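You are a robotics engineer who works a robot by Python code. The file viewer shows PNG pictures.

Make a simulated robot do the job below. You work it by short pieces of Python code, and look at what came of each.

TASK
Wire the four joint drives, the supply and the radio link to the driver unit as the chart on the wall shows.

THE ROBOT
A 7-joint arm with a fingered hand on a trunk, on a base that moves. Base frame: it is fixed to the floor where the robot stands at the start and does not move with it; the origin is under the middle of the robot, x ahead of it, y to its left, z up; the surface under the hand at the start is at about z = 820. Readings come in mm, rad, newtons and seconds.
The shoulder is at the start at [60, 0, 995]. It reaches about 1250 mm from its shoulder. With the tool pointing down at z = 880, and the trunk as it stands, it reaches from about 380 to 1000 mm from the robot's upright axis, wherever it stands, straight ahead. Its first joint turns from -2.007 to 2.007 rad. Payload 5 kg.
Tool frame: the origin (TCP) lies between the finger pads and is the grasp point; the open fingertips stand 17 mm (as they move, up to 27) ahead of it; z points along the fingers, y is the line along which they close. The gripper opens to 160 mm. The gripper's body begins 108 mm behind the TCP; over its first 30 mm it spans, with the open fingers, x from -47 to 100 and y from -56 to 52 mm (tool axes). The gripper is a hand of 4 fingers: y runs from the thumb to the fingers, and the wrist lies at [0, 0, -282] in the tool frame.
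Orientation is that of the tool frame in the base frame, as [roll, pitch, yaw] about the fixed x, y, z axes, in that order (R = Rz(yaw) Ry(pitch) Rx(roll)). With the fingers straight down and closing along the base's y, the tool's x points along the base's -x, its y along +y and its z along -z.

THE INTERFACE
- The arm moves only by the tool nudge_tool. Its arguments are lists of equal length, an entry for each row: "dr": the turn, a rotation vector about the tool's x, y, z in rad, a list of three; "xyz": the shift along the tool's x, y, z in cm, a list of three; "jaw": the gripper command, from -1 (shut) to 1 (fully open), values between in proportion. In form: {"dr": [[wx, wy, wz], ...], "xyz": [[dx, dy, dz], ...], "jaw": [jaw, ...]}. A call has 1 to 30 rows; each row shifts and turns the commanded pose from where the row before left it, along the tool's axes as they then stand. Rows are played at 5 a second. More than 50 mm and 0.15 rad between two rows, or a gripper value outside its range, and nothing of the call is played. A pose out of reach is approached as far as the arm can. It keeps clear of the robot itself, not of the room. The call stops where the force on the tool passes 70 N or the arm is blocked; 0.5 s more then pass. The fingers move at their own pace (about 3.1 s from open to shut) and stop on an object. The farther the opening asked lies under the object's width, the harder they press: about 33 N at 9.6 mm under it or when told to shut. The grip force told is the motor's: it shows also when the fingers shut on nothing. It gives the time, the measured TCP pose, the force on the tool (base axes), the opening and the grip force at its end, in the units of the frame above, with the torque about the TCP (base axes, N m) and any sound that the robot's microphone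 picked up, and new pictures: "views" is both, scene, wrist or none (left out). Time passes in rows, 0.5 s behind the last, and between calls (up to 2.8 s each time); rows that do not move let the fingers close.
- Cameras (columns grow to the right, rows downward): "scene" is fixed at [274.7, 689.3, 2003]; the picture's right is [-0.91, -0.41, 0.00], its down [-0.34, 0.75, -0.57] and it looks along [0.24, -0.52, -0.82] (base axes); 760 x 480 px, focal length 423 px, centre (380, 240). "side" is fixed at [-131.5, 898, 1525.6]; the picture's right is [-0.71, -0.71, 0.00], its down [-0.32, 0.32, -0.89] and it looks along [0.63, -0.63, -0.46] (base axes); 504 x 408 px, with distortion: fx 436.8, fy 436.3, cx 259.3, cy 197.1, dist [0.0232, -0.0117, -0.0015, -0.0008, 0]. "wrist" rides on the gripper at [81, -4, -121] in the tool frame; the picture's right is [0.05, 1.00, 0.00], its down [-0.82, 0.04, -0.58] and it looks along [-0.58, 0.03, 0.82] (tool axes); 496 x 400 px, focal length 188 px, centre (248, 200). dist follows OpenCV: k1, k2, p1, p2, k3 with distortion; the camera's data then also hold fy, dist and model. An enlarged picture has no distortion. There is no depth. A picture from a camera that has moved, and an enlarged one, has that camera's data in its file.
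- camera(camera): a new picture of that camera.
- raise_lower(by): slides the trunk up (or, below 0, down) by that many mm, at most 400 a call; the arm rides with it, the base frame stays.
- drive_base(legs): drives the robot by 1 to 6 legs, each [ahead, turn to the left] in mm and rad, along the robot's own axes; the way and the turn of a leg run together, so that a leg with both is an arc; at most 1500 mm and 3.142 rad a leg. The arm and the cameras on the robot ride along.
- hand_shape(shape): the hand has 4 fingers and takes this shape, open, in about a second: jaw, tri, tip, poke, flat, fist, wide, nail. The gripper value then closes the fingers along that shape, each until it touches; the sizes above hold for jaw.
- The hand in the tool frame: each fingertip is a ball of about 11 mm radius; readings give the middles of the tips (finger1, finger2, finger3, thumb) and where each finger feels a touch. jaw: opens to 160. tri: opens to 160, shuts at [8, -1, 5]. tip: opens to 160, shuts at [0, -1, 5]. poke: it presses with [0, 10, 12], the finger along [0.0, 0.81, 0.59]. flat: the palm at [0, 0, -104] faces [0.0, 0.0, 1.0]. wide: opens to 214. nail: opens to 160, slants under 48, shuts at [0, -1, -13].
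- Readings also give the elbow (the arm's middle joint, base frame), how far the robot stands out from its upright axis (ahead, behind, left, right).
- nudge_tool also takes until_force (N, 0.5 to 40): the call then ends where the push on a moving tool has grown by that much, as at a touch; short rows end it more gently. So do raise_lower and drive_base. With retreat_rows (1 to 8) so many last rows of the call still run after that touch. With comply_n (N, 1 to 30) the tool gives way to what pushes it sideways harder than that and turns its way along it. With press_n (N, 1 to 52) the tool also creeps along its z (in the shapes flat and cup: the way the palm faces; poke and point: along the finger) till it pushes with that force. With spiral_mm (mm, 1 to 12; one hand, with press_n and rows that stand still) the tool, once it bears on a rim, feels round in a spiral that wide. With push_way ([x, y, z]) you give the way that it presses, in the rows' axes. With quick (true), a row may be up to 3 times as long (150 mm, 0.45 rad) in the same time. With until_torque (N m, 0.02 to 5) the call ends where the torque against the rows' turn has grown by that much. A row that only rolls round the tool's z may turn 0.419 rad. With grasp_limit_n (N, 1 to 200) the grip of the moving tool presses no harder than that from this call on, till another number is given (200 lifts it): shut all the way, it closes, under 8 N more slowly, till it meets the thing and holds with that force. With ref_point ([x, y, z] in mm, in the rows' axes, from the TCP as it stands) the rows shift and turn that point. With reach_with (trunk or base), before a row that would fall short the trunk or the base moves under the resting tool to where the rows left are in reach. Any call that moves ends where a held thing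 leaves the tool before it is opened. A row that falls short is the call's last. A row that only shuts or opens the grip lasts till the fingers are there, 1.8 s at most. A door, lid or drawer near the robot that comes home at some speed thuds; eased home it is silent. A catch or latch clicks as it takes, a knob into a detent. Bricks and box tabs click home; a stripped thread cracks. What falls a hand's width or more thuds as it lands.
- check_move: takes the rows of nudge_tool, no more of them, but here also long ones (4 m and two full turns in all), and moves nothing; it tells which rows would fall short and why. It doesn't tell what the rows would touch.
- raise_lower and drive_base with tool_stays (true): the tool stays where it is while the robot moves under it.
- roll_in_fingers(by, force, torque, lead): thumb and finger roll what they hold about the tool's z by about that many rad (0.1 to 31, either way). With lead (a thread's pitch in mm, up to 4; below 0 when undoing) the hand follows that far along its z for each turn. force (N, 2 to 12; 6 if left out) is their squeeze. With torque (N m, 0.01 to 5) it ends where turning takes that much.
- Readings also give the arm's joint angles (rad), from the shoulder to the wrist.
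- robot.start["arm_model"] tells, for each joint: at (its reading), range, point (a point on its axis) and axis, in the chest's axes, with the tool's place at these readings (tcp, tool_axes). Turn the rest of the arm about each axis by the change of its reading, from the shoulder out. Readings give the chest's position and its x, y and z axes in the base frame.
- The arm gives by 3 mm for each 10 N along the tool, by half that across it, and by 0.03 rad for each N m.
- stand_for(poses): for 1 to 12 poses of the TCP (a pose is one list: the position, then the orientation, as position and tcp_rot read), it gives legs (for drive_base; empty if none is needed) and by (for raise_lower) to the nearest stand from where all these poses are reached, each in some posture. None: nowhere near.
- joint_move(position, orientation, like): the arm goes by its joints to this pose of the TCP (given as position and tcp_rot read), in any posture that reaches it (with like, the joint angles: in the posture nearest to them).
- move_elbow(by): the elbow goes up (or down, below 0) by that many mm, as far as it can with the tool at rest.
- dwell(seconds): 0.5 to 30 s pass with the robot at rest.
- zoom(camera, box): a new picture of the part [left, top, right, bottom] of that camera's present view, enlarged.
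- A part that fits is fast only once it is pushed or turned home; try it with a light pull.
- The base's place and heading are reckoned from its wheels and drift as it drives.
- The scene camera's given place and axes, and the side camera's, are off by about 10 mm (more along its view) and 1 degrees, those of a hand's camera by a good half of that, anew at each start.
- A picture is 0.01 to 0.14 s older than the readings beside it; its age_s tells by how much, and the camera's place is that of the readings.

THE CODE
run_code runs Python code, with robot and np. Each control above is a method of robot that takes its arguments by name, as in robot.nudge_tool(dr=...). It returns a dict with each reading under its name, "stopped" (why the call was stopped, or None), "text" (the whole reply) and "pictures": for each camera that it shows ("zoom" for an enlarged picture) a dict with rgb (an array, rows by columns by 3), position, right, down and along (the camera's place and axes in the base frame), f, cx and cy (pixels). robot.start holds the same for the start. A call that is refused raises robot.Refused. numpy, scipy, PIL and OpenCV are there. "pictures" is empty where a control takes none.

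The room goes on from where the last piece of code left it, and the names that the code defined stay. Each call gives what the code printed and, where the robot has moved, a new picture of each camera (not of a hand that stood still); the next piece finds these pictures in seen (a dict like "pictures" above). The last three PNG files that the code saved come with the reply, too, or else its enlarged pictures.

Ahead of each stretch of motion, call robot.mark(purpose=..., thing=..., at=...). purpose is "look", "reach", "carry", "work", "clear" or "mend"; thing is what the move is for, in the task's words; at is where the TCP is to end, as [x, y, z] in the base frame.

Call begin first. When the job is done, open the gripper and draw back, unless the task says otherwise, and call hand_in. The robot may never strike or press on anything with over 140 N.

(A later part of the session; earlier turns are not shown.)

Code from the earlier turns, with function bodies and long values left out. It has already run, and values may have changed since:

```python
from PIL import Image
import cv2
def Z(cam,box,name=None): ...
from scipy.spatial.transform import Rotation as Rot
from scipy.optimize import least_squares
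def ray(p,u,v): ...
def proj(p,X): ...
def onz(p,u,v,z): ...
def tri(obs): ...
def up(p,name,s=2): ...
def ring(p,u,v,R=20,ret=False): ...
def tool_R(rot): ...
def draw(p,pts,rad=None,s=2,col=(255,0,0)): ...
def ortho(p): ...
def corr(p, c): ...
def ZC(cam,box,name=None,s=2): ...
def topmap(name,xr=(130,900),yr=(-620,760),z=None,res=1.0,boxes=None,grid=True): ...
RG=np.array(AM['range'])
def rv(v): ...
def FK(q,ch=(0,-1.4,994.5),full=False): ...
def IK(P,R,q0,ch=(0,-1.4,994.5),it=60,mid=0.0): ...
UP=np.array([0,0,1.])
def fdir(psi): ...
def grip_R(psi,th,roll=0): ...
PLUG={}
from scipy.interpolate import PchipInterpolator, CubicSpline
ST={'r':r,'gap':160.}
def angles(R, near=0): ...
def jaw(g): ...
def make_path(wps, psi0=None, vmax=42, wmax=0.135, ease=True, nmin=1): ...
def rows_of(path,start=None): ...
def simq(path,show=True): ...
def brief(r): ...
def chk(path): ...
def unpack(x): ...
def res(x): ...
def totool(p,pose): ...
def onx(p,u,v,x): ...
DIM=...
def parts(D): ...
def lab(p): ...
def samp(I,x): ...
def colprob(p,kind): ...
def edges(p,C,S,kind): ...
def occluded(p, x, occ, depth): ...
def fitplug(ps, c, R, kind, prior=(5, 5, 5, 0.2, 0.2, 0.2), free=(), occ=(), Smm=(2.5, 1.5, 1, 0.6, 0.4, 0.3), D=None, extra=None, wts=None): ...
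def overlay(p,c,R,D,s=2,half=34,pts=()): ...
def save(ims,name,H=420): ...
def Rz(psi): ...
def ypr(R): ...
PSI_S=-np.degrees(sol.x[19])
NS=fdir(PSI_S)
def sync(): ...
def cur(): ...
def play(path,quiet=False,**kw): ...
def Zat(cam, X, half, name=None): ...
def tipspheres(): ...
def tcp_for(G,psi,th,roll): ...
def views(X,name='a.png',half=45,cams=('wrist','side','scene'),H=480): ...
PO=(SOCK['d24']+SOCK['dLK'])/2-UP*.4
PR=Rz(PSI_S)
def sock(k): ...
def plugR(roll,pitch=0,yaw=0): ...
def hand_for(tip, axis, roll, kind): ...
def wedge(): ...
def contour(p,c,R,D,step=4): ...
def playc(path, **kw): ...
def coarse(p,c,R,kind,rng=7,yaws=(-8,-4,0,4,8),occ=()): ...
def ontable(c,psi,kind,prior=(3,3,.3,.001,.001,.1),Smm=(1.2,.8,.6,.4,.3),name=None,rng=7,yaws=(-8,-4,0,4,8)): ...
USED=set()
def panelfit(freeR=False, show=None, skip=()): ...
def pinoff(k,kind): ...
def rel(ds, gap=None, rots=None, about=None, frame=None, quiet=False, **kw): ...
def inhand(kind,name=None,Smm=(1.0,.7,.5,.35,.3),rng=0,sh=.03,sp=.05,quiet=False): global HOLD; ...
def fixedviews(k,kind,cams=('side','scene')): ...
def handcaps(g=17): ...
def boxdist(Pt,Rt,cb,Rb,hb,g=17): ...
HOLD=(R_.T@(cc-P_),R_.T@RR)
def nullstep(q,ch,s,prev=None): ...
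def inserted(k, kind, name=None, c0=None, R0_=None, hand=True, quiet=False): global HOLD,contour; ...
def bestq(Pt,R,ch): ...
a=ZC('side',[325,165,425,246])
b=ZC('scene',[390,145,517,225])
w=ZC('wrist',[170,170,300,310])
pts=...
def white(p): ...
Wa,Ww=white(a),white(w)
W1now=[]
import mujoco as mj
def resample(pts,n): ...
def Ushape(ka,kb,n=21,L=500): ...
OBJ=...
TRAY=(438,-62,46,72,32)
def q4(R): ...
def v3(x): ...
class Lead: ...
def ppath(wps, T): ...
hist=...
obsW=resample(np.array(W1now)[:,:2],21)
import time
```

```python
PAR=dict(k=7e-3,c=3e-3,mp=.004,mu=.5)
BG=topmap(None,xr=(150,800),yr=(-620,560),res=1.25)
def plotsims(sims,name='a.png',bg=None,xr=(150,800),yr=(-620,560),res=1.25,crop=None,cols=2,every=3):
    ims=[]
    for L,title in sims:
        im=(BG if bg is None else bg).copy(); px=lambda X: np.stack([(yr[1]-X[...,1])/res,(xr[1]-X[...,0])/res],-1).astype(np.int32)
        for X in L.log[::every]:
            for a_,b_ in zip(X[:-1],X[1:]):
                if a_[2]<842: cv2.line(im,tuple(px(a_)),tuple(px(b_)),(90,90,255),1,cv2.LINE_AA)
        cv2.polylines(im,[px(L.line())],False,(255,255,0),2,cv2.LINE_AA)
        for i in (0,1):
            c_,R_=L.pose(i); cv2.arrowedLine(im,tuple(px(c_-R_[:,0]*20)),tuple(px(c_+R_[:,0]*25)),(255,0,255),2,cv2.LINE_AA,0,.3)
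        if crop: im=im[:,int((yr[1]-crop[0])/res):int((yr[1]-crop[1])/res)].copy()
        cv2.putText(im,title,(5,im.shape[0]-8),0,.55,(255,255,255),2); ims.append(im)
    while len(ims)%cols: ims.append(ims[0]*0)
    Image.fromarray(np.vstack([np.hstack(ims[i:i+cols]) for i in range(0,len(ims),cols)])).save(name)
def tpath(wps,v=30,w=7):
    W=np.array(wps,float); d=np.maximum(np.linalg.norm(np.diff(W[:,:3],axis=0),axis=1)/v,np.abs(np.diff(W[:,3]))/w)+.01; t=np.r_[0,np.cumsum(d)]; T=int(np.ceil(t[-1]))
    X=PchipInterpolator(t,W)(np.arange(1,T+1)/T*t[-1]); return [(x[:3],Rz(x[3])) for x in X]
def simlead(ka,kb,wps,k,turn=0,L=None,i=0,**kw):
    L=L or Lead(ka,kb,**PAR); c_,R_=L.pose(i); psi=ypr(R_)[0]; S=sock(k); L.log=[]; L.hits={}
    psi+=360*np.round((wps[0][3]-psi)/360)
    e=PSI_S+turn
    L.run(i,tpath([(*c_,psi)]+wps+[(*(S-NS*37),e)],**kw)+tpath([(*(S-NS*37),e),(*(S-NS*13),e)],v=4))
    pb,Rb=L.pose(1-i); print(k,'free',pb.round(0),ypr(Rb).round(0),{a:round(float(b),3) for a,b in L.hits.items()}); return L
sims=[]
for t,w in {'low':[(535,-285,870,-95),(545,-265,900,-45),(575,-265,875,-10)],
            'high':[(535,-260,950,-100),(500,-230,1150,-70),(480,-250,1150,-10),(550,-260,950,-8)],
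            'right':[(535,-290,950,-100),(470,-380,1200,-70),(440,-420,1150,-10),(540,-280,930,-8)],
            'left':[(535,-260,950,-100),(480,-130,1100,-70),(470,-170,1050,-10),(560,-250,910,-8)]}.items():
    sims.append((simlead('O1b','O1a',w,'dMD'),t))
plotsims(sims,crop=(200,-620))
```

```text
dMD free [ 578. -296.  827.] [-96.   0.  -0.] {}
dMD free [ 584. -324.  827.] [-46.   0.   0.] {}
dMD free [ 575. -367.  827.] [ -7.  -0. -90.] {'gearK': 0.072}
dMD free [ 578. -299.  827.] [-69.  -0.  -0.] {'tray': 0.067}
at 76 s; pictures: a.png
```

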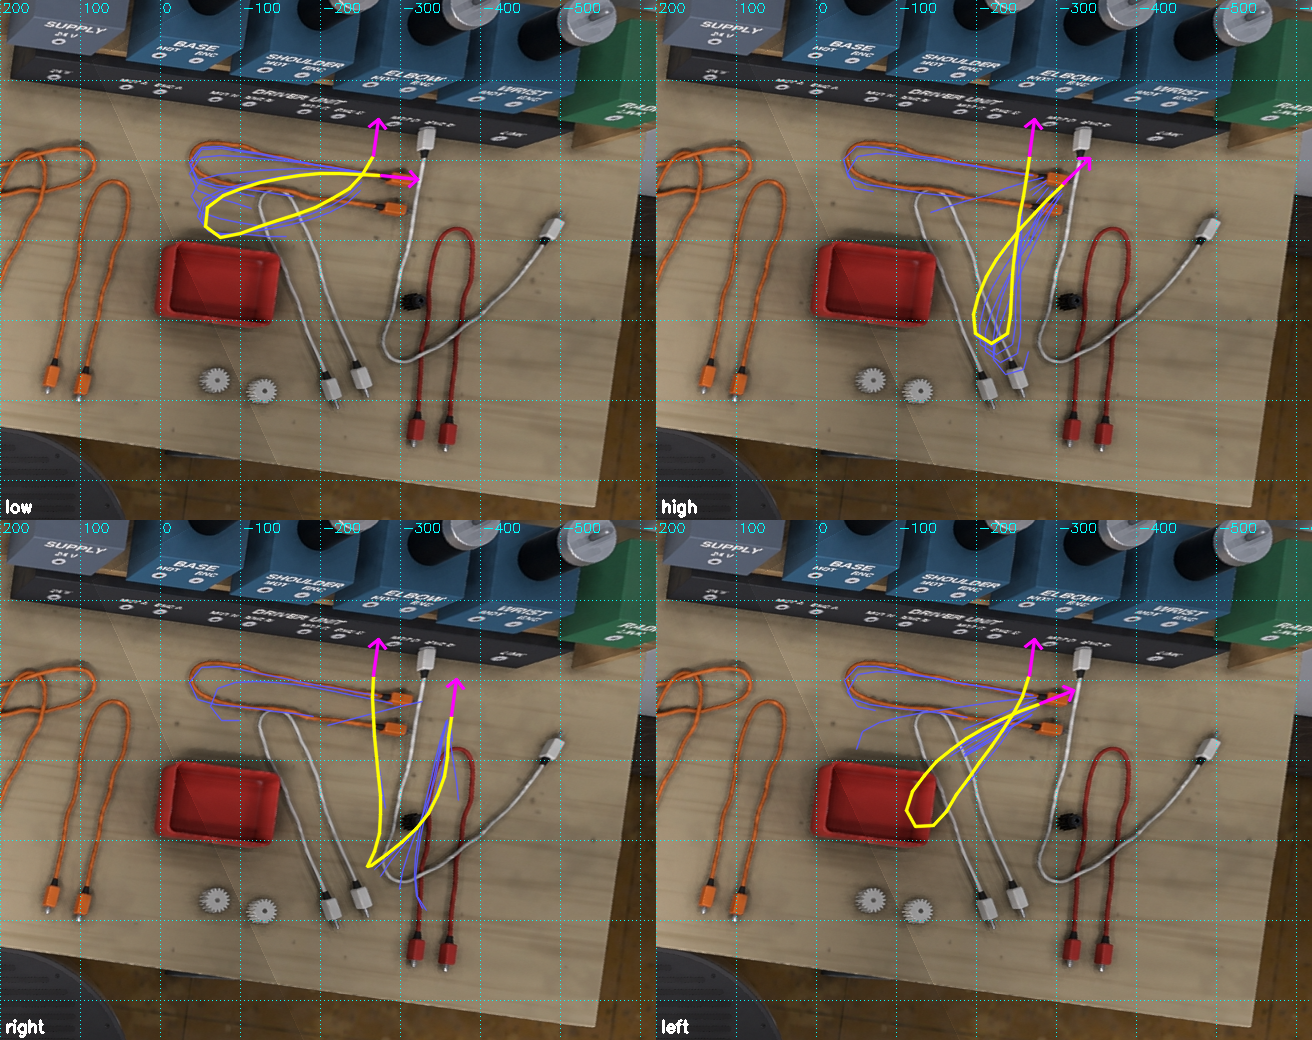

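```python
def handpts(g=17,squeezed=False):
    out=[]; caps=handcaps(g)
    if squeezed: caps=caps[:-2]+[('f3',[-30,96,3],[-30,42,-104],11),('f1',[30,96,3],[30,42,-104],11)]
    caps=caps+[('tnail',[-7,-22-(g-17)/2,18],[7,-22-(g-17)/2,18],1),('cam',[84,-10,-122],[84,10,-122],18),('palm',[-28,35,-122],[28,35,-122],19),('palm',[-28,-35,-125],[28,-35,-125],20),
      ('palm',[-30,-30,-125],[-30,30,-125],19),('palm',[30,-30,-125],[30,30,-125],19),('plate',[-55,-15,-150],[-55,15,-150],12),('wrist',[0,0,-150],[0,0,-282],48)]
    for nm,a,b,r in caps:
        n=max(3,int(np.linalg.norm(np.subtract(b,a))/4)); out+=[(nm,np.array(a)+t*np.subtract(b,a),r) for t in np.linspace(0,1,n)]
    return np.array([o[0] for o in out]),np.array([o[1] for o in out]),np.array([o[2] for o in out],float)
LOOSE={k:(v[0].copy(),Rz(v[1])) for k,v in PLUG.items()}; del LOOSE['W1b']; LOOSE['W1a']=(np.array([514,-484,826.7]),Rz(-35))
def obstacles(skip=()):
    B=[('table',np.array([560,0,770.2]),PR,np.array([330,900,50])),('panel',PO+NS*60+UP*55,PR,np.array([60,365,82])),('motors',PO+NS*72+UP*100,PR,np.array([50,350,135])),('wall',PO+NS*260,PR,np.array([100,2000,2000])),
       ('shelfL',PO+PR@[80,385,20],PR,np.array([68,8,45])),('shelfR',PO+PR@[80,-385,20],PR,np.array([68,8,45])),
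       ('tray',np.array([*TRAY[:2],820.2+TRAY[4]/2]),PR,np.array([TRAY[2],TRAY[3],TRAY[4]/2]))]
    for nm,(x,y,r_,h) in OBJ.items(): B.append((nm,np.array([x,y,820.2+h/2]),None,np.array([r_,h/2])))
    for k in USED: B+=[(k,sock(k)-NS*13,PR,np.array([13,7.5,7.5])),(k+'boot',sock(k)-NS*31,PR,np.array([5,4,4]))]
    for k,(c_,R_) in LOOSE.items(): B.append((k,c_,R_,np.array([13,6.5,6.5])))
    return [b for b in B if b[0] not in skip]
def clear(poses,g=17,squeezed=False,skip=(),lim=10):
    nm,X0,r_=handpts(g,squeezed); out={}
    for pose in poses:
        X=pose[0]+X0@pose[1].T
        for k,cb,Rb,hb in obstacles(skip):
            if Rb is None: q=np.stack([np.linalg.norm((X-cb)[:,:2],axis=1),np.abs(X[:,2]-cb[2])],1)-hb
            else: q=np.abs((X-cb)@Rb)-hb
            d=np.linalg.norm(np.maximum(q,0),axis=1)+np.minimum(q.max(1),0)-r_
            for n_ in set(nm[d<lim]): out[k+'/'+n_]=min(out.get(k+'/'+n_,99),round(float(d[nm==n_].min()),1))
    return out
TH,RO,SKW,BACK=50,1.5,2.5,6.5
c,psi=PLUG['O1b']; G=c-fdir(psi)*BACK
for h in (19.5,14.3):
    G[2]=820.2+h; print(h,clear([(tcp_for(G,psi-SKW,TH,RO),grip_R(psi-SKW,TH,RO))],skip=('O1b',)))
G[2]=820.2+75; Pt=tcp_for(G,psi-SKW,TH,RO+3)-NS*12; Rt=grip_R(psi-SKW,TH,RO+3)
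q0=np.array(ST['r']['joint angles']); ch=np.array(ST['r']['chest position']); q1,e=bestq(Pt,Rt,ch); print(q1,e)
jp=[FK(q0+(q1-q0)*s,ch) for s in np.linspace(0,1,21)]
print(np.array([[*(PR.T@(p_-PO)),*angles(R_)] for p_,R_ in jp[::3]]).round(0)); print(clear(jp,lim=40))
```

```text
19.5 {'table/f3': 1.2, 'table/tnail': 4.4, 'table/ftip': 9.1, 'table/ttip': 7.0, 'O1a/ttip': 1.0}
14.3 {'table/f3': -4.0, 'table/tnail': -0.8, 'table/ftip': 3.9, 'table/ttip': 1.8, 'O1a/tDIP': 7.6, 'O1a/tmid': 6.0, 'O1a/ttip': -2.5}
[ 0.1993  0.9849  0.0858  2.0602  1.7437 -0.9597  1.3587] 1.268811265248223e-06
[[ -92. -189.  378.   -3.   42.    8.]
 [ -79. -190.  322.  -18.   35.   -2.]
 [ -72. -186.  260.  -35.   26.   -6.]
 [ -74. -178.  197.  -52.   19.   -3.]
 [ -84. -171.  139.  -67.   19.    3.]
 [ -96. -166.   94.  -82.   26.    9.]
 [-106. -164.   64.  -95.   40.    9.]]
{'panel/tprox': 24.7, 'panel/tMCP': 22.2, 'panel/tmid': 26.7}
at 76 s; pictures: none, as the robot has not moved
```

```python
TH,RO=50,2.3
G=c-fdir(psi)*(BACK+8); G[2]=820.2+50; Pt=tcp_for(G,psi-SKW,TH,RO)-NS*4; Rt=grip_R(psi-SKW,TH,RO)
robot.mark(purpose='reach',thing='orange lead, first plug',at=(c+UP*12).round().tolist())
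r=robot.joint_move(position=Pt.tolist(),orientation=Rot.from_matrix(Rt).as_euler('xyz').tolist(),like=q1.tolist()); ST['r']=r; sync(); brief(r)
c,psi,im=ontable(c,psi,'O',name='a.png',prior=(3,3,1,.001,.001,.1))
```

```text
t 82.2 P [ 536.  -266.1  874.2] ang [-100.8   50.     2.2] F [0.3, -0.3, -0.5] T [0.0, -0.04, 0.01] gap 21.7 grip 0.0 stop None
    fingertips: [[30.1, 122.0, -13.0], [-0.3, 20.0, 6.7], [-30.1, 121.9, -13.3], [0.2, -22.9, 4.5]]
    joint angles: [0.147, 1.037, 0.045, 2.033, 1.723, -0.922, 1.435]
    elbow: [509.2, -65.1, 1509.7]
on table [ 539.22 -286.67  826.61] [-99.8   0.    0. ]
at 82 s; pictures: scene, wrist, side, a.png
```

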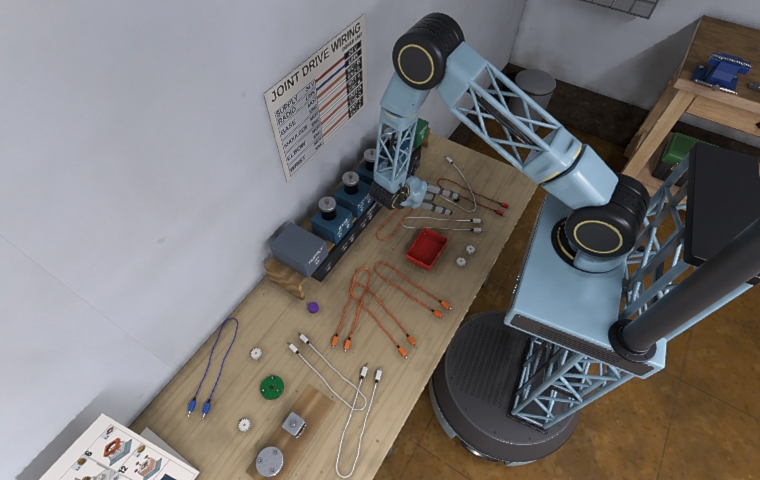

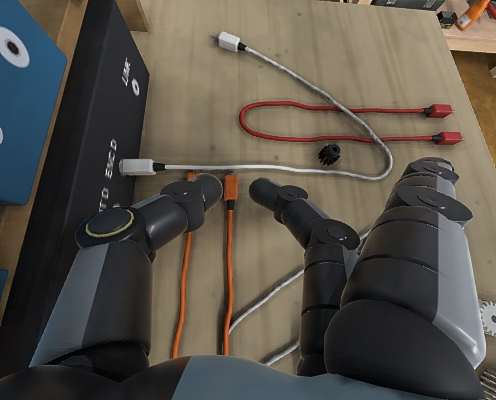

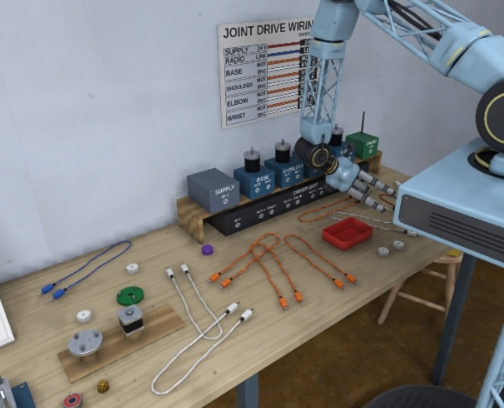

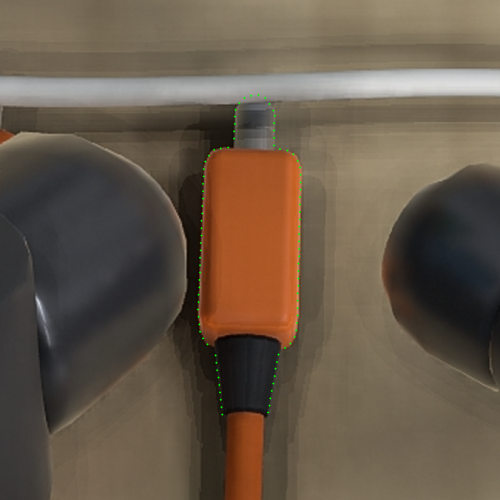

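```python
def sink(c,psi,kind,side=0,TH=50,RO=2.3,SKW=2.5,BACK=6.5,hfin=10.3,g=17,name='a.png'):
    # side: mm toward the thumb (+) or the finger (-) on the way down
    global HOLD
    left=np.cross(UP,fdir(psi)); Rg=grip_R(psi-SKW,TH,RO); G=c-fdir(psi)*BACK; G[2]=c[2]-6.5
    t0=tcp_for(G,psi-SKW,TH,RO); P_,R_=cur(); sg=np.clip(side,-1.3,1.3)
    top=t0+UP*26+left*sg; n=max(1,int(np.ceil(np.linalg.norm(top-P_)/12))); w=Rot.from_matrix(R_.T@Rg).as_rotvec()
    path=[(P_+(top-P_)*(i+1)/n,R_@rv(w*(i+1)/n),g) for i in range(n)]
    path+=[(t0+UP*h+left*l,Rg,g) for h,l in ((20,sg),(17.5,sg+(side-sg)*.45),(16,side),(13,side),(hfin,side),(hfin,side),(hfin,side))]
    r=play(path); ST['cmd']=path[-1][:2]
    P_,R_=cur(); c1=c+left*np.sign(side)*max(0,abs(side)-2)
    # plug flat on the bench: its height in the hand follows from its size and the pose
    p=Zat('wrist',c1,36); occ=tipspheres(); c0,R0_=coarse(p,c1,Rz(psi),kind,rng=4,occ=occ,yaws=(-6,-3,0,3,6))
    cc,RR,_=fitplug([p],c0,R0_,kind,prior=(3,3,1.,.003,.003,.1),occ=occ,Smm=(1,.7,.5,.35,.3))
    HOLD=(R_.T@(cc-P_),R_.T@RR); print('plug',cc.round(1),ypr(RR).round(1),'tool c',HOLD[0].round(2)); wedge2()
    im=overlay(p,cc,RR,DIM[kind]); save([im],name,450); return cc,RR
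def wedge2(y=(15,-17)):
    u=HOLD[1][:,2]; f=HOLD[1][:,0]; F=np.array([0,y[0],6.1])-HOLD[0]; T=np.array([0,y[1],4.])-HOLD[0]
    print('   over top: finger %.1f thumb %.1f | from front: %.1f %.1f'%(F@u-6.5,T@u-6.5,13-F@f,13-T@f))
cc,RR=sink(c,psi,'O',side=-4.5)
```

```text
t 84.7 P [ 536.4 -276.   837.9] ang [-102.1   50.     2.2] F [1.2, 0.5, 13.7] T [-0.03, -0.04, 0.09] gap 15.5 grip 0.1 stop None
    mean force: [1.21, -0.35, 13.43]
    fingertips: [[30.4, 121.0, -11.1], [0.3, 19.2, 6.6], [-29.6, 125.5, -16.6], [-0.7, -20.0, 4.4]]
    touch: [-, -, -, [-7.1, -22.8, 19.2]]
    joint angles: [0.157, 1.11, 0.033, 1.981, 1.714, -0.909, 1.459]
    elbow: [522.8, -70.0, 1477.8]
    joints allow a turn about the tool's z of: [1.571, -4.363]
    off aim [-0.5   0.36  3.65] [-0.09 -0.01  0.03]
plug [ 535.6 -285.5  826.3] [-99.4  -0.    0.1] tool c [-1.92 -1.94 14.93]
   over top: finger 1.3 thumb 1.4 | from front: 19.4 19.4
at 85 s; pictures: scene, wrist, side, a.png
```

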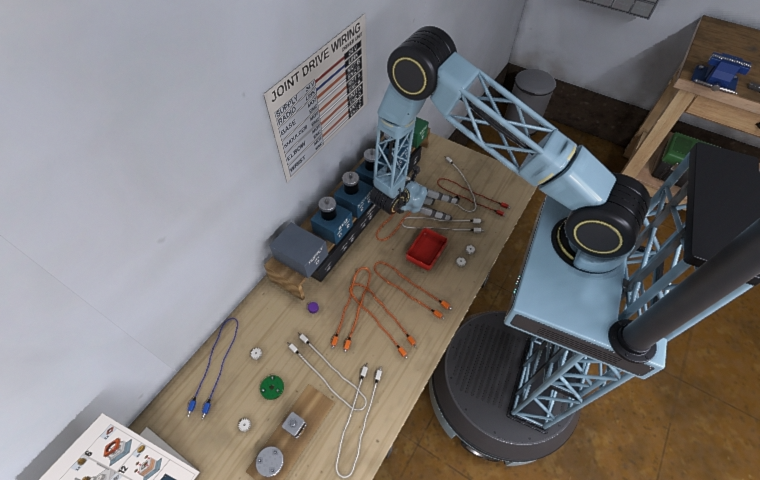

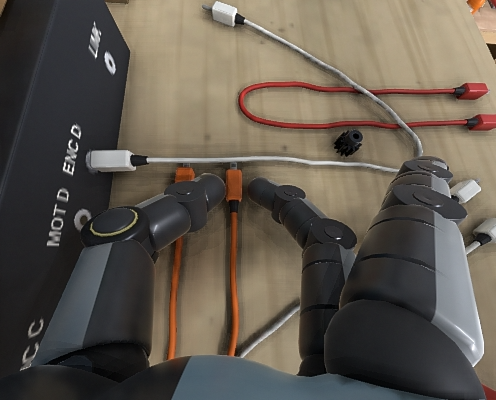

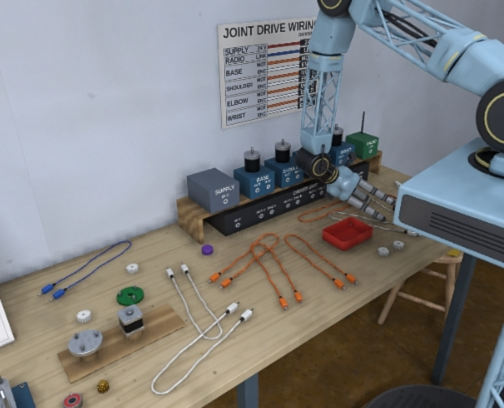

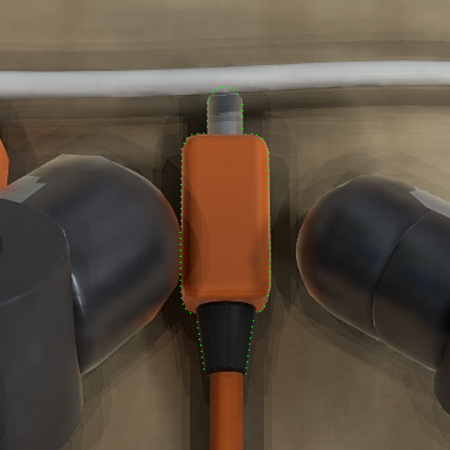

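```python
def grab(kind,psi,g=8,dz=-1.5,lift=((1,0),(3.5,0),(6.5,0),(10,0),(15,0),(20,0)),thing='',at=None,name='a.png'):
    Pc,Rc=ST['cmd']; f=fdir(psi)
    r=playc([(Pc+UP*dz,Rc,ST['gap']),(Pc+UP*dz,Rc,g),(Pc+UP*dz,Rc,g)])
    _,_,im0=inhand(kind,rng=4,sh=.1); wedge2()
    robot.mark(purpose='carry',thing=thing,at=at)
    r=playc([(Pc+UP*h+f*b,Rc,g) for h,b in lift])
    cc,RR,im=inhand(kind,rng=3,sh=.1); wedge2(); save([im0,im],name,450); return cc,RR
def sockat(k): return (sock(k)-NS*25+UP*11).round().tolist()
cc,RR=grab('O',psi,lift=((2,0),(5,-1),(7,-4),(10,-8),(15,-11),(22,-13)),thing='orange lead, first plug to MOT D',at=sockat('dMD'))
```

```text
t 86.2 P [ 536.8 -276.   837.6] ang [-102.4   49.9    2.7] F [4.0, -1.4, 17.1] T [0.04, 0.26, 0.0] gap 12.3 grip 16.0 stop None
    mean force: [3.33, -1.06, 17.13]
    fingertips: [[30.2, 103.6, 2.2], [0.2, 11.8, 3.9], [-29.6, 121.1, -11.9], [0.6, -17.2, 2.7]]
    touch: [-, [-1.9, 4.1, 6.4], [-37.0, 120.5, -7.1], [-4.8, -13.9, 11.4]]
    joint angles: [0.159, 1.112, 0.037, 1.976, 1.721, -0.913, 1.447]
    elbow: [518.8, -72.5, 1477.4]
    joints allow a turn about the tool's z of: [1.571, -4.363]
plug [ 535.4 -286.   825.8] ypr [-102.    -2.1    0.4] | tool c [-2.21 -2.29 14.2 ] tip [12.87 -2.37 30.9 ] th_eff 47.9 skew 0.2
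   over top: finger 1.5 thumb 1.2 | from front: 17.6 19.0
t 87.9 P [ 538.6 -264.3  856.2] ang [-102.3   49.7    2.5] F [-0.6, -0.2, 0.1] T [0.02, 0.0, 0.01] gap 11.0 grip 4.7 stop None
    fingertips: [[30.4, 107.1, -1.3], [0.3, 14.0, 5.4], [-30.0, 97.0, 3.4], [0.1, -17.6, 4.4]]
    touch: [-, [-3.3, 6.4, 7.5], -, [-1.5, -6.8, 6.3]]
    joint angles: [0.148, 1.073, 0.051, 2.0, 1.744, -0.923, 1.436]
    elbow: [513.8, -66.5, 1496.5]
    joints allow a turn about the tool's z of: [2.269, -4.363]
plug [ 537.4 -273.3  844.1] ypr [-99.9  -0.    0.8] | tool c [-1.95 -1.63 14.99] tip [12.6  -2.61 32.12] th_eff 49.7 skew 2.5
   over top: finger 1.7 thumb 1.2 | from front: 19.2 19.4
at 88 s; pictures: scene, wrist, side, a.png
```

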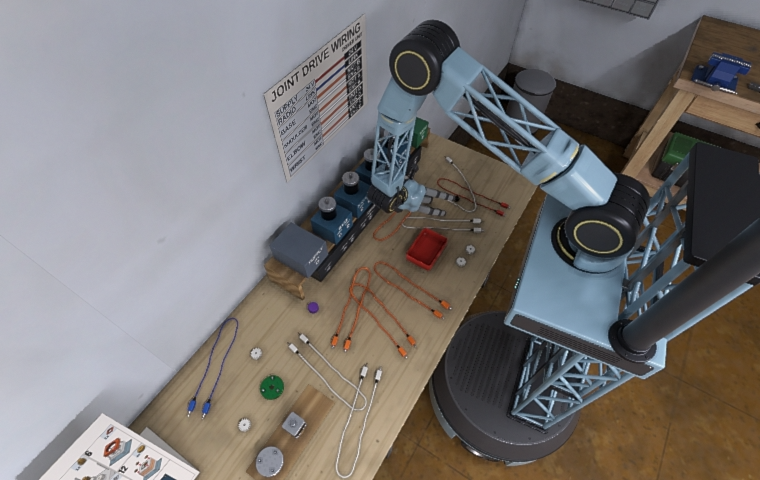

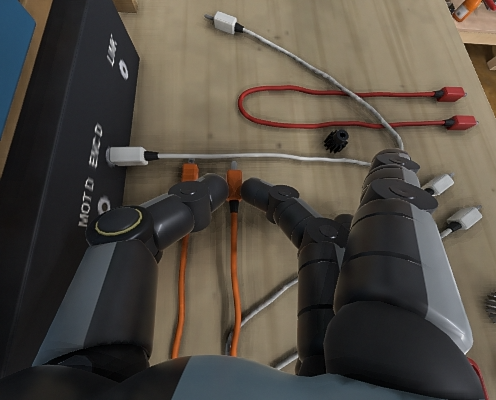

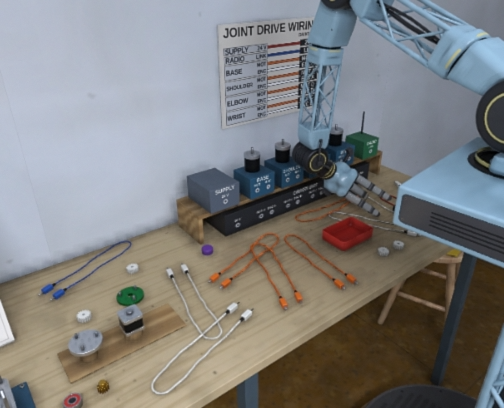

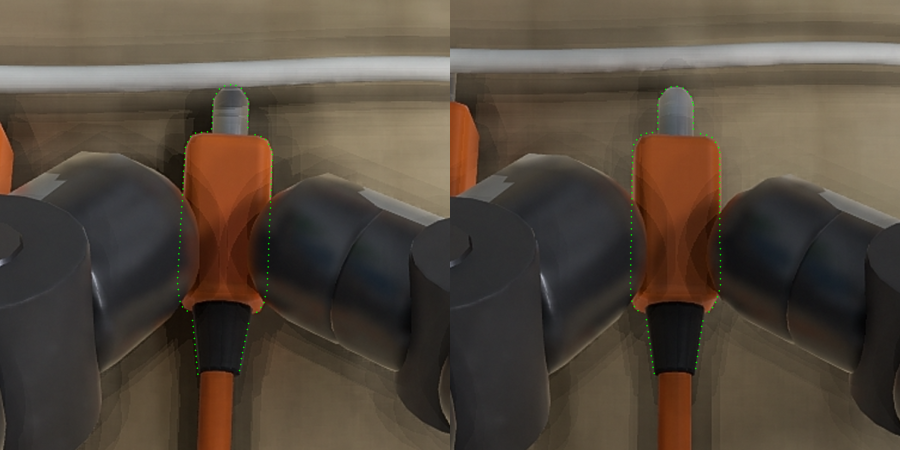

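```python
sims=[]
for t,w in {'rf1':[(520,-240,900,-100),(470,-250,1150,-100),(400,-380,1310,-100),(330,-420,1300,-100),(350,-400,1200,-80),(450,-300,1020,-30),(560,-262,900,-8)],
            'rf2':[(520,-240,900,-100),(470,-250,1150,-90),(400,-420,1310,-60),(400,-480,1300,-30),(420,-440,1200,-10),(480,-320,1020,-8),(560,-262,900,-8)],
            'Y':[(520,-240,900,-100),(510,-170,1100,-80),(540,-130,1280,-40),(560,-150,1200,-10),(560,-230,1000,-8),(575,-262,890,-8)],
            'Y2':[(515,-230,900,-100),(480,-100,1050,-80),(470,-20,1130,-50),(500,-100,1100,-20),(550,-230,980,-8),(575,-262,890,-8)]}.items():
    sims.append((simlead('O1b','O1a',w,'dMD'),t))
plotsims(sims,crop=(200,-620))
```

```text
dMD free [ 402. -376.  827.] [-96.  -0.   0.] {'tray': 0.011, 'gearK': 0.092}
dMD free [ 438. -370.  827.] [-107.    0.   -0.] {'tray': 0.003, 'gearK': 0.087}
dMD free [ 596. -223.  827.] [-19.   0.  -0.] {'tray': 0.004}
dMD free [ 602. -252.  828.] [-57.  -6.  -3.] {'tray': 0.061}
at 88 s; pictures: a.png
```

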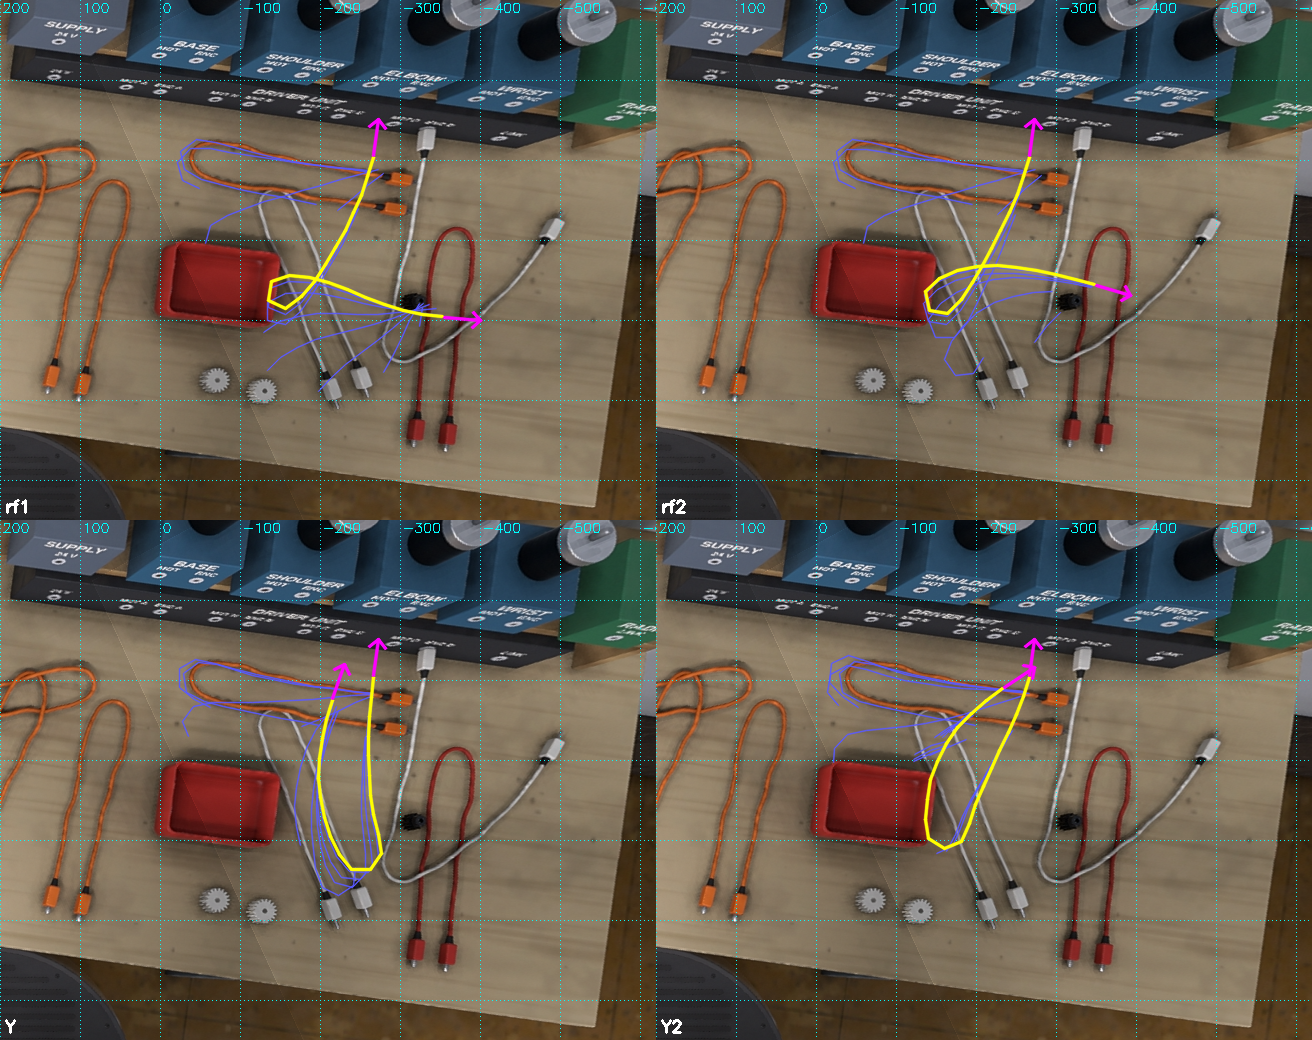

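```python
L=Lead('O1b','O1a',**PAR); c_,R_=L.pose(0)
L.run(0,tpath([(*c_,-100),(450,-250,1150,-100),(400,-300,1450,0)])+[(np.array([400,-300,1450.]),Rz(0))]*15)
print((L.line()-[400,-300,1450]).round(0)[::2]); pb,Rb=L.pose(1); print(pb-[400,-300,1450],Rb[:,0])
```

```text
[[ -23.   -0.   -1.]
 [ -52.   -0.  -40.]
 [ -62.   -2.  -88.]
 [ -68.   -9. -137.]
 [ -71.  -28. -183.]
 [ -74.  -48. -226.]
 [ -75.  -26. -268.]
 [ -75.   -5. -313.]
 [ -75.    3. -362.]
 [ -78.    5. -412.]
 [ -81.    6. -461.]]
[ -81.0901    6.0888 -483.9487] [-0.0124  0.0079 -0.9999]
at 88 s; pictures: none, as the robot has not moved
```

```python
import copy
L0=Lead('O1b','O1a',**PAR); c_,R_=L0.pose(0); L0.run(0,tpath([(*c_,-100),(537,-273,844,-100),(520,-235,920,-100),(510,-190,1150,-95),(530,-150,1345,-85)],v=38))
def fork(L):
    M=copy.copy(L); M.d=copy.copy(L.d); M.log=[]; M.hits={}; return M
sims=[]
for t,w in {'a':[(560,-110,1345,-80),(550,-120,1250,-75),(540,-180,1080,-45),(560,-250,910,-10)],
            'b':[(540,-80,1345,-100),(530,-90,1250,-100),(530,-170,1080,-60),(560,-250,910,-12)],
            'c':[(540,-60,1345,-70),(530,-70,1250,-70),(540,-170,1080,-50),(570,-250,910,-15)],
            'd':[(520,-90,1345,-115),(520,-100,1250,-115),(540,-180,1080,-75),(570,-250,910,-25)]}.items():
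    sims.append((simlead(0,0,w,'dMD',L=fork(L0)),t))
plotsims(sims,crop=(200,-620))
```

```text
dMD free [583. -50. 829.] [38. 13.  0.] {'tray': 0.044}
dMD free [590. -42. 829.] [28. 12. -0.] {'tray': 0.071}
dMD free [565.  19. 831.] [49. 12. 17.] {'tray': 0.071}
dMD free [600. -95. 830.] [ 2. 14.  0.] {'tray': 0.058}
at 88 s; pictures: a.png
```

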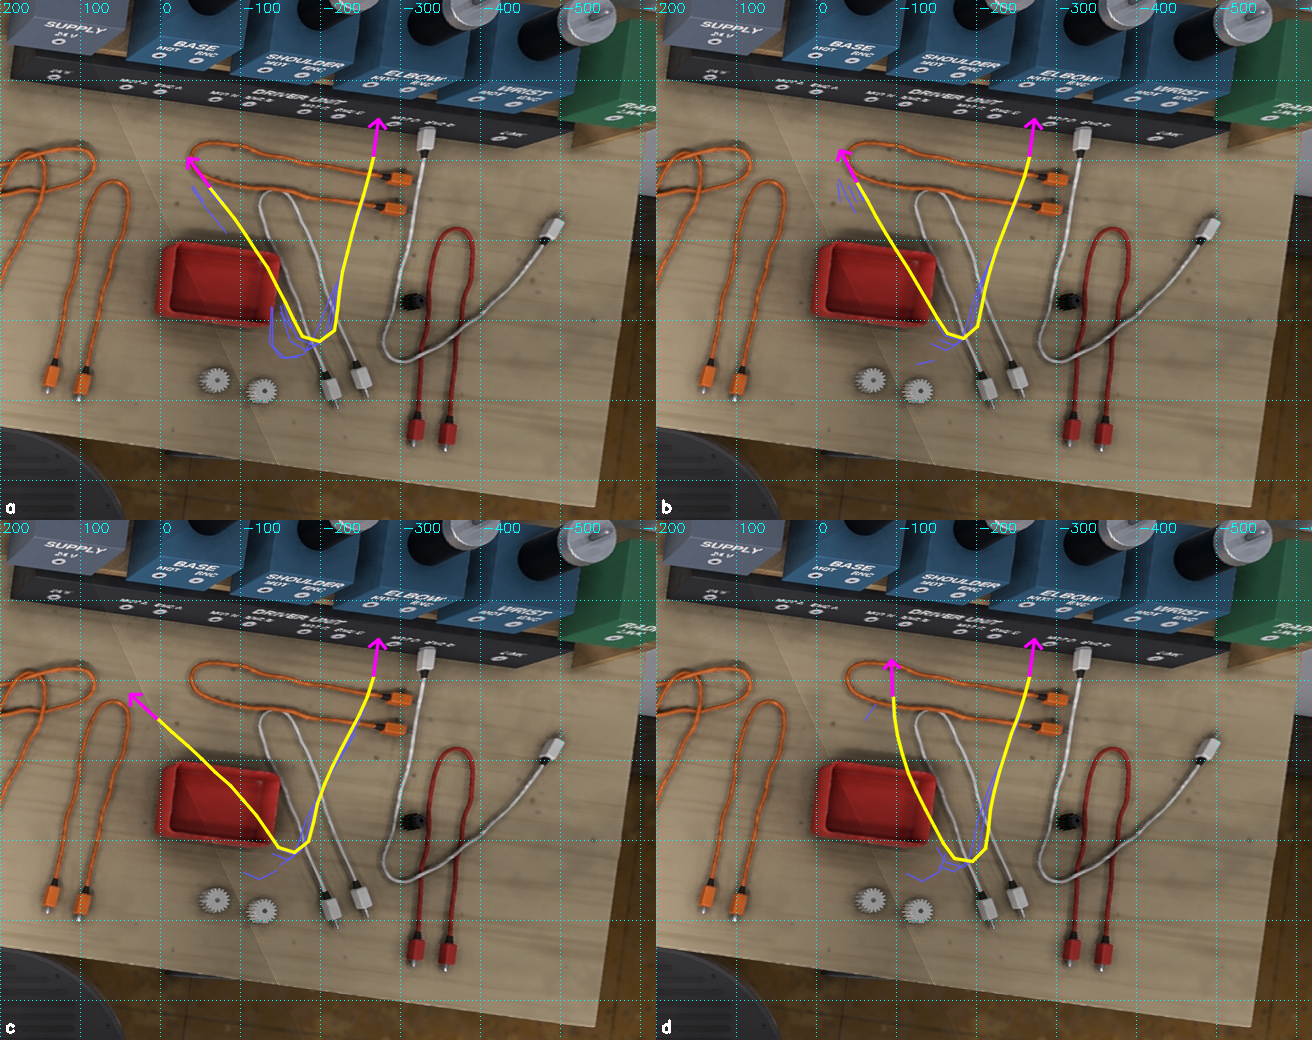

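```python
def pickable(c_,R_,extra=0):
    psi=ypr(R_)[0]; pit=ypr(R_)[1]; G=c_-fdir(psi)*6.5; G[2]=820.2+14.5+max(0,pit)*.1; th=50-min(max(pit,0),8)*.6
    return {k:v for k,v in clear([(tcp_for(G,psi-3,th,2.3),grip_R(psi-3,th,2.3))],squeezed=True,skip=('table','O1a','O1b'),lim=6).items()}
sims=[]
for t,w in {'e':[(500,-70,1345,-115),(495,-80,1250,-115),(520,-160,1080,-80),(565,-245,910,-25)],
            'f':[(490,-100,1345,-125),(485,-100,1250,-125),(520,-170,1080,-85),(565,-245,910,-25)],
            'g':[(510,-50,1345,-125),(500,-60,1250,-125),(520,-140,1080,-90),(565,-235,910,-30)],
            'h':[(480,-90,1345,-100),(480,-95,1250,-100),(510,-170,1080,-70),(565,-245,910,-20)]}.items():
    L=simlead(0,0,w,'dMD',L=fork(L0)); sims.append((L,t)); print('   ',pickable(*L.pose(1)))
plotsims(sims,crop=(200,-620))
```

```text
dMD free [573.  -8. 830.] [40. 12. 12.] {'tray': 0.093}
    {'tray/tMCP': 1.8}
dMD free [526.   7. 828.] [89. -0. -9.] {}
    {'tray/tprox': 2.3, 'tray/tmid': -14.9, 'tray/tDIP': -12.9, 'tray/tMCP': -3.9, 'tray/ttip': -13.2}
dMD free [557.  36. 828.] [78.  0. -9.] {}
    {'tray/tprox': 2.3, 'tray/tMCP': -3.9, 'tray/tmid': -1.5}
dMD free [597. -93. 830.] [ 4. 14.  0.] {'tray': 0.056}
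    {}
at 88 s; pictures: a.png
```

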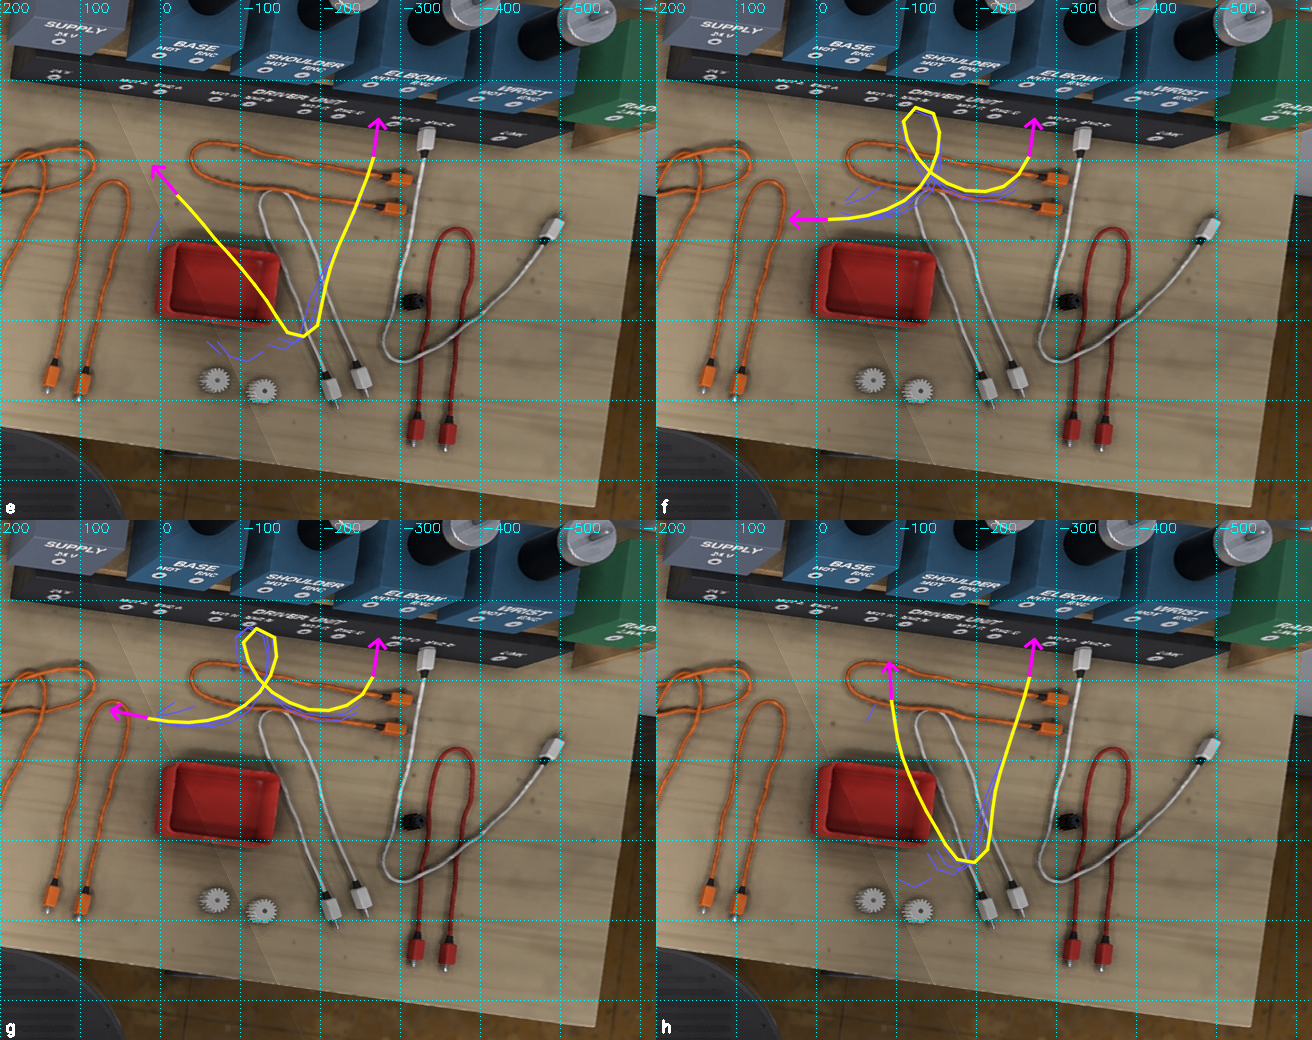

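```python
import time
m=topmap('a.png',res=1.25)
Image.fromarray(robot.camera(camera='side')['pictures']['side']['rgb']).resize((1008,816)).save('b.png')
Image.fromarray(robot.camera(camera='wrist')['pictures']['wrist']['rgb']).resize((992,800)).save('c.png')
```

```text
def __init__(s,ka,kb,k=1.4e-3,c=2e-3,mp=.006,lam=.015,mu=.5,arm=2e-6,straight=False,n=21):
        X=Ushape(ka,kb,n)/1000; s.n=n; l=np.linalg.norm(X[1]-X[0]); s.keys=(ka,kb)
at 88 s; pictures: a.png, b.png, c.png
```

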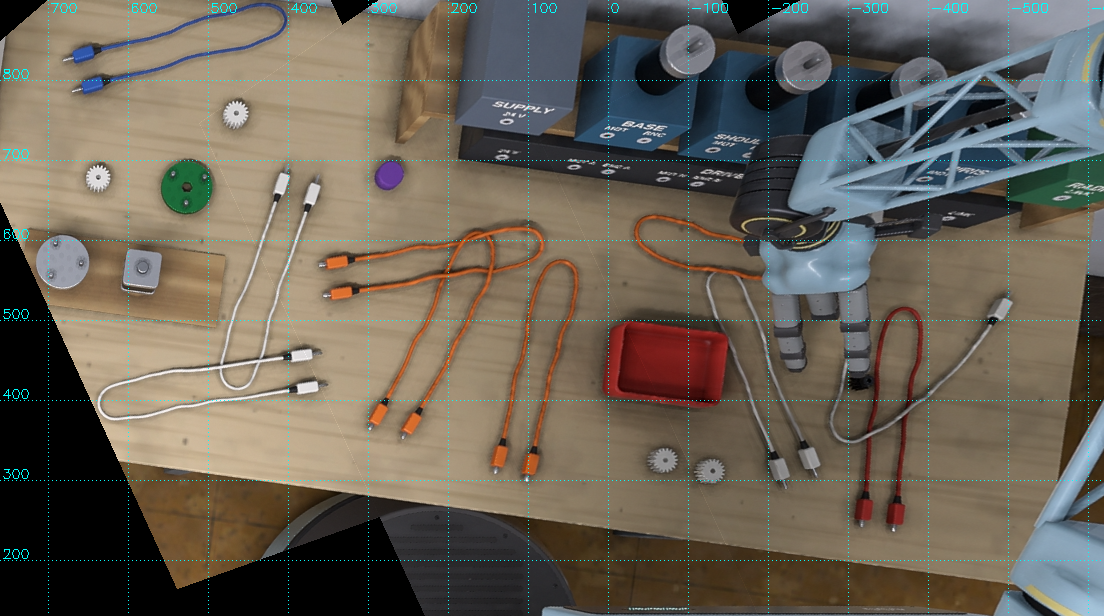

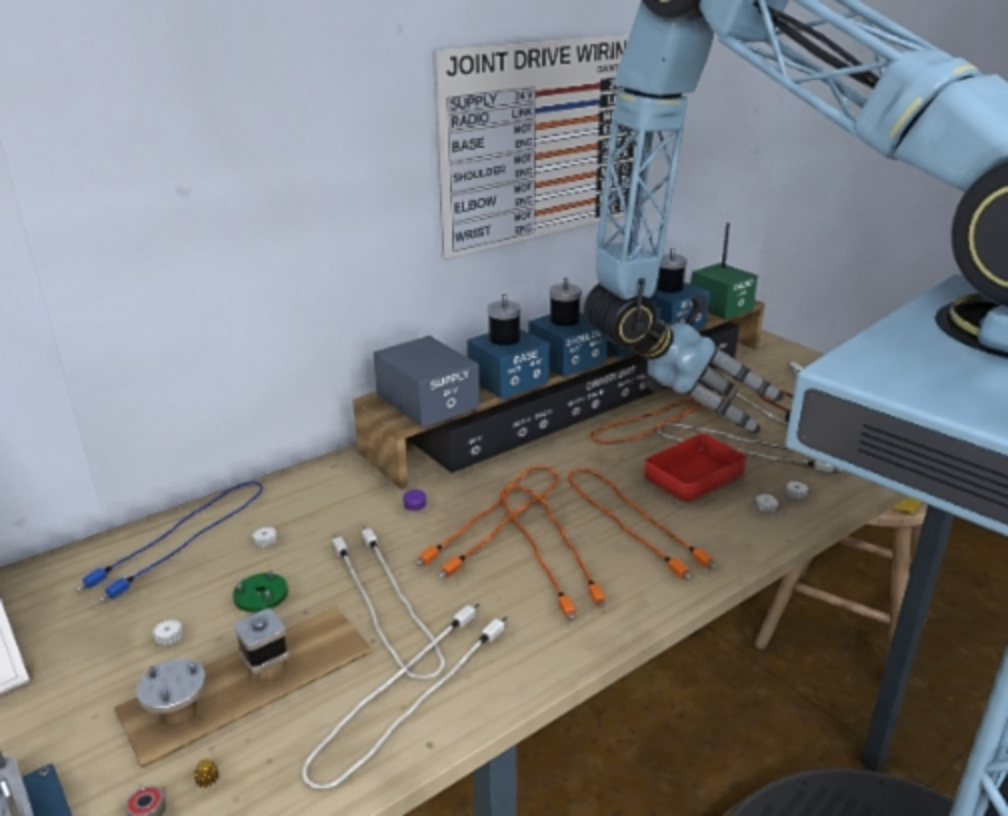

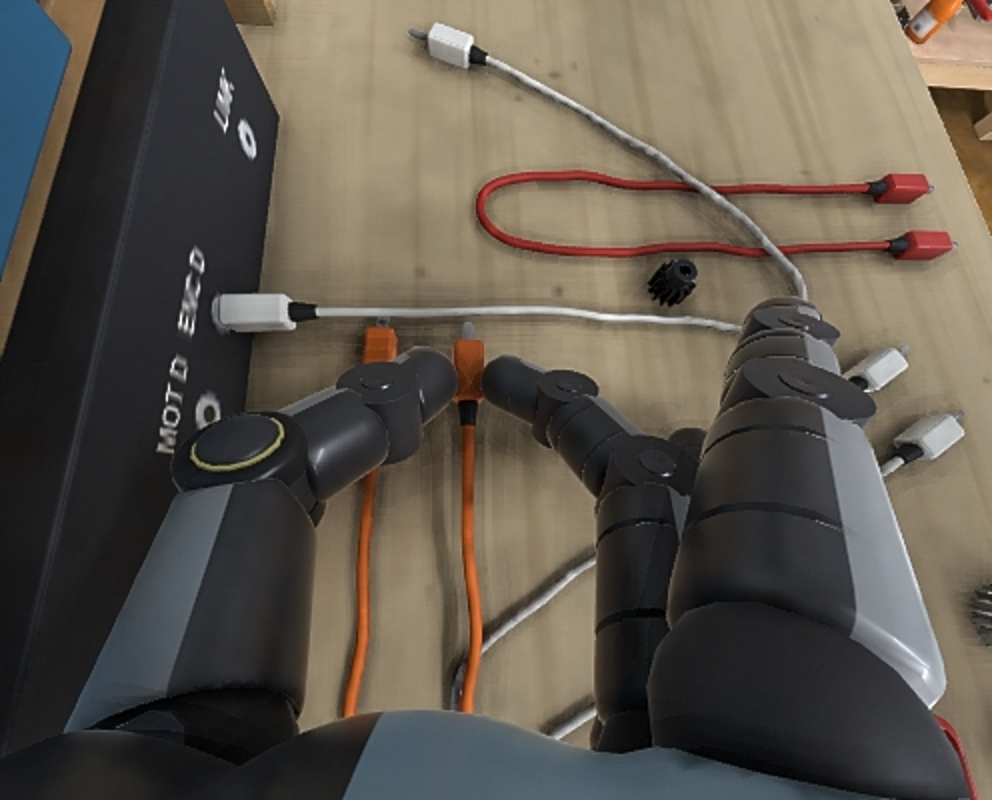

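```python
def pw(x,y,z,yaw,roll=2.5,pit=0,g=None):
    ax=HOLD[1][:,0]; axis=fdir(yaw)*np.cos(np.radians(pit))+UP*np.sin(np.radians(pit))
    s=least_squares(lambda a: grip_R(a[0],a[1],roll)@ax-axis,[yaw,50]).x
    return (np.array([x,y,z],float)-grip_R(s[0],s[1],roll)@HOLD[0],s[0],s[1],roll,ST['gap'] if g is None else g)
LOOSE.pop('O1b',None)
wps=[pw(520,-235,920,-100),pw(510,-190,1150,-95),pw(515,-150,1345,-95)]
path=make_path(wps,vmax=20,wmax=.06); print(len(path)); o=simq(path)
print(clear(path,g=8,skip=('table','O1a'),lim=15))
print(sock('dMD'),sock('EM'),sock('dEC'),sock('dMC'))
print(RG)
```

```text
28
[[ 0.15  1.06  0.06  2.01  1.75 -0.93  1.43  0.  ]
 [ 0.14  0.96  0.1   2.09  1.8  -0.97  1.42  0.  ]
 [ 0.14  0.84  0.14  2.16  1.86 -1.01  1.36  0.  ]
 [ 0.15  0.71  0.18  2.21  1.9  -1.05  1.29  0.  ]
 [ 0.16  0.59  0.22  2.25  1.95 -1.08  1.19  0.  ]
 [ 0.18  0.46  0.27  2.26  2.02 -1.13  1.08  0.  ]
 [ 0.2   0.36  0.32  2.24  2.1  -1.19  0.96  0.  ]
 [ 0.21  0.26  0.36  2.2   2.18 -1.27  0.85  0.  ]
 [ 0.23  0.18  0.39  2.15  2.24 -1.35  0.74  0.  ]
 [ 0.24  0.14  0.42  2.1   2.27 -1.4   0.67  0.  ]]
[ 0.24  0.14  0.42  2.1   2.27 -1.4   0.67  0.  ] max step 0.04
{}
[ 638.4427 -271.3821  844.4285] [ 652.7472 -167.3611  938.3285] [ 647.7065 -204.0161  844.4285] [ 653.4284 -162.4077  844.4285]
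[[-1.9548  1.9548]
 [-0.3142  2.7053]
 [-2.5656  2.5656]
 [ 0.0349  2.5656]
 [-2.8623  2.8623]
 [-2.0071  2.0071]
 [-3.002   3.002 ]]
at 88 s; pictures: none, as the robot has not moved
```

```python
robot.mark(purpose='carry',thing='orange lead, plug for driver MOT D',at=sockat('dMD'))
r=play(path[:17])
cc,RR,im=inhand('O',rng=3,sh=.1); wedge2(); save([im],'a.png',450)
```

```text
t 88.6 P [ 538.2 -264.4  856.5] ang [-102.3   49.7    2.5] F [-0.3, 0.1, -0.2] T [-0.01, -0.02, -0.02] gap 6.8 grip 6.6 stop stopped in row 2: the held thing left the tool; the commanded pose is now the measured one
    fingertips: [[29.7, 118.4, -10.2], [0.3, 7.8, 3.7], [-29.9, 117.8, -9.0], [0.4, -12.7, 3.1]]
    joint angles: [0.148, 1.073, 0.051, 2.0, 1.745, -0.923, 1.436]
    elbow: [514.4, -66.5, 1494.7]
    joints allow a turn about the tool's z of: [2.269, -4.363]
    stopped in row 2: the held thing left the tool; the commanded pose is now the measured one
    off aim [  27.87  -83.61 -306.57] [-0.09  0.04 -4.96]
plug [ 535.2 -269.4  844.3] ypr [-94.3   0.4   0.5] | tool c [-4.37  0.94 12.46] tip [ 9.97 -2.26 29.49] th_eff 49.9 skew 8.2
   over top: finger 1.7 thumb 1.3 | from front: 17.0 14.1
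at 89 s; pictures: scene, wrist, side, a.png
```

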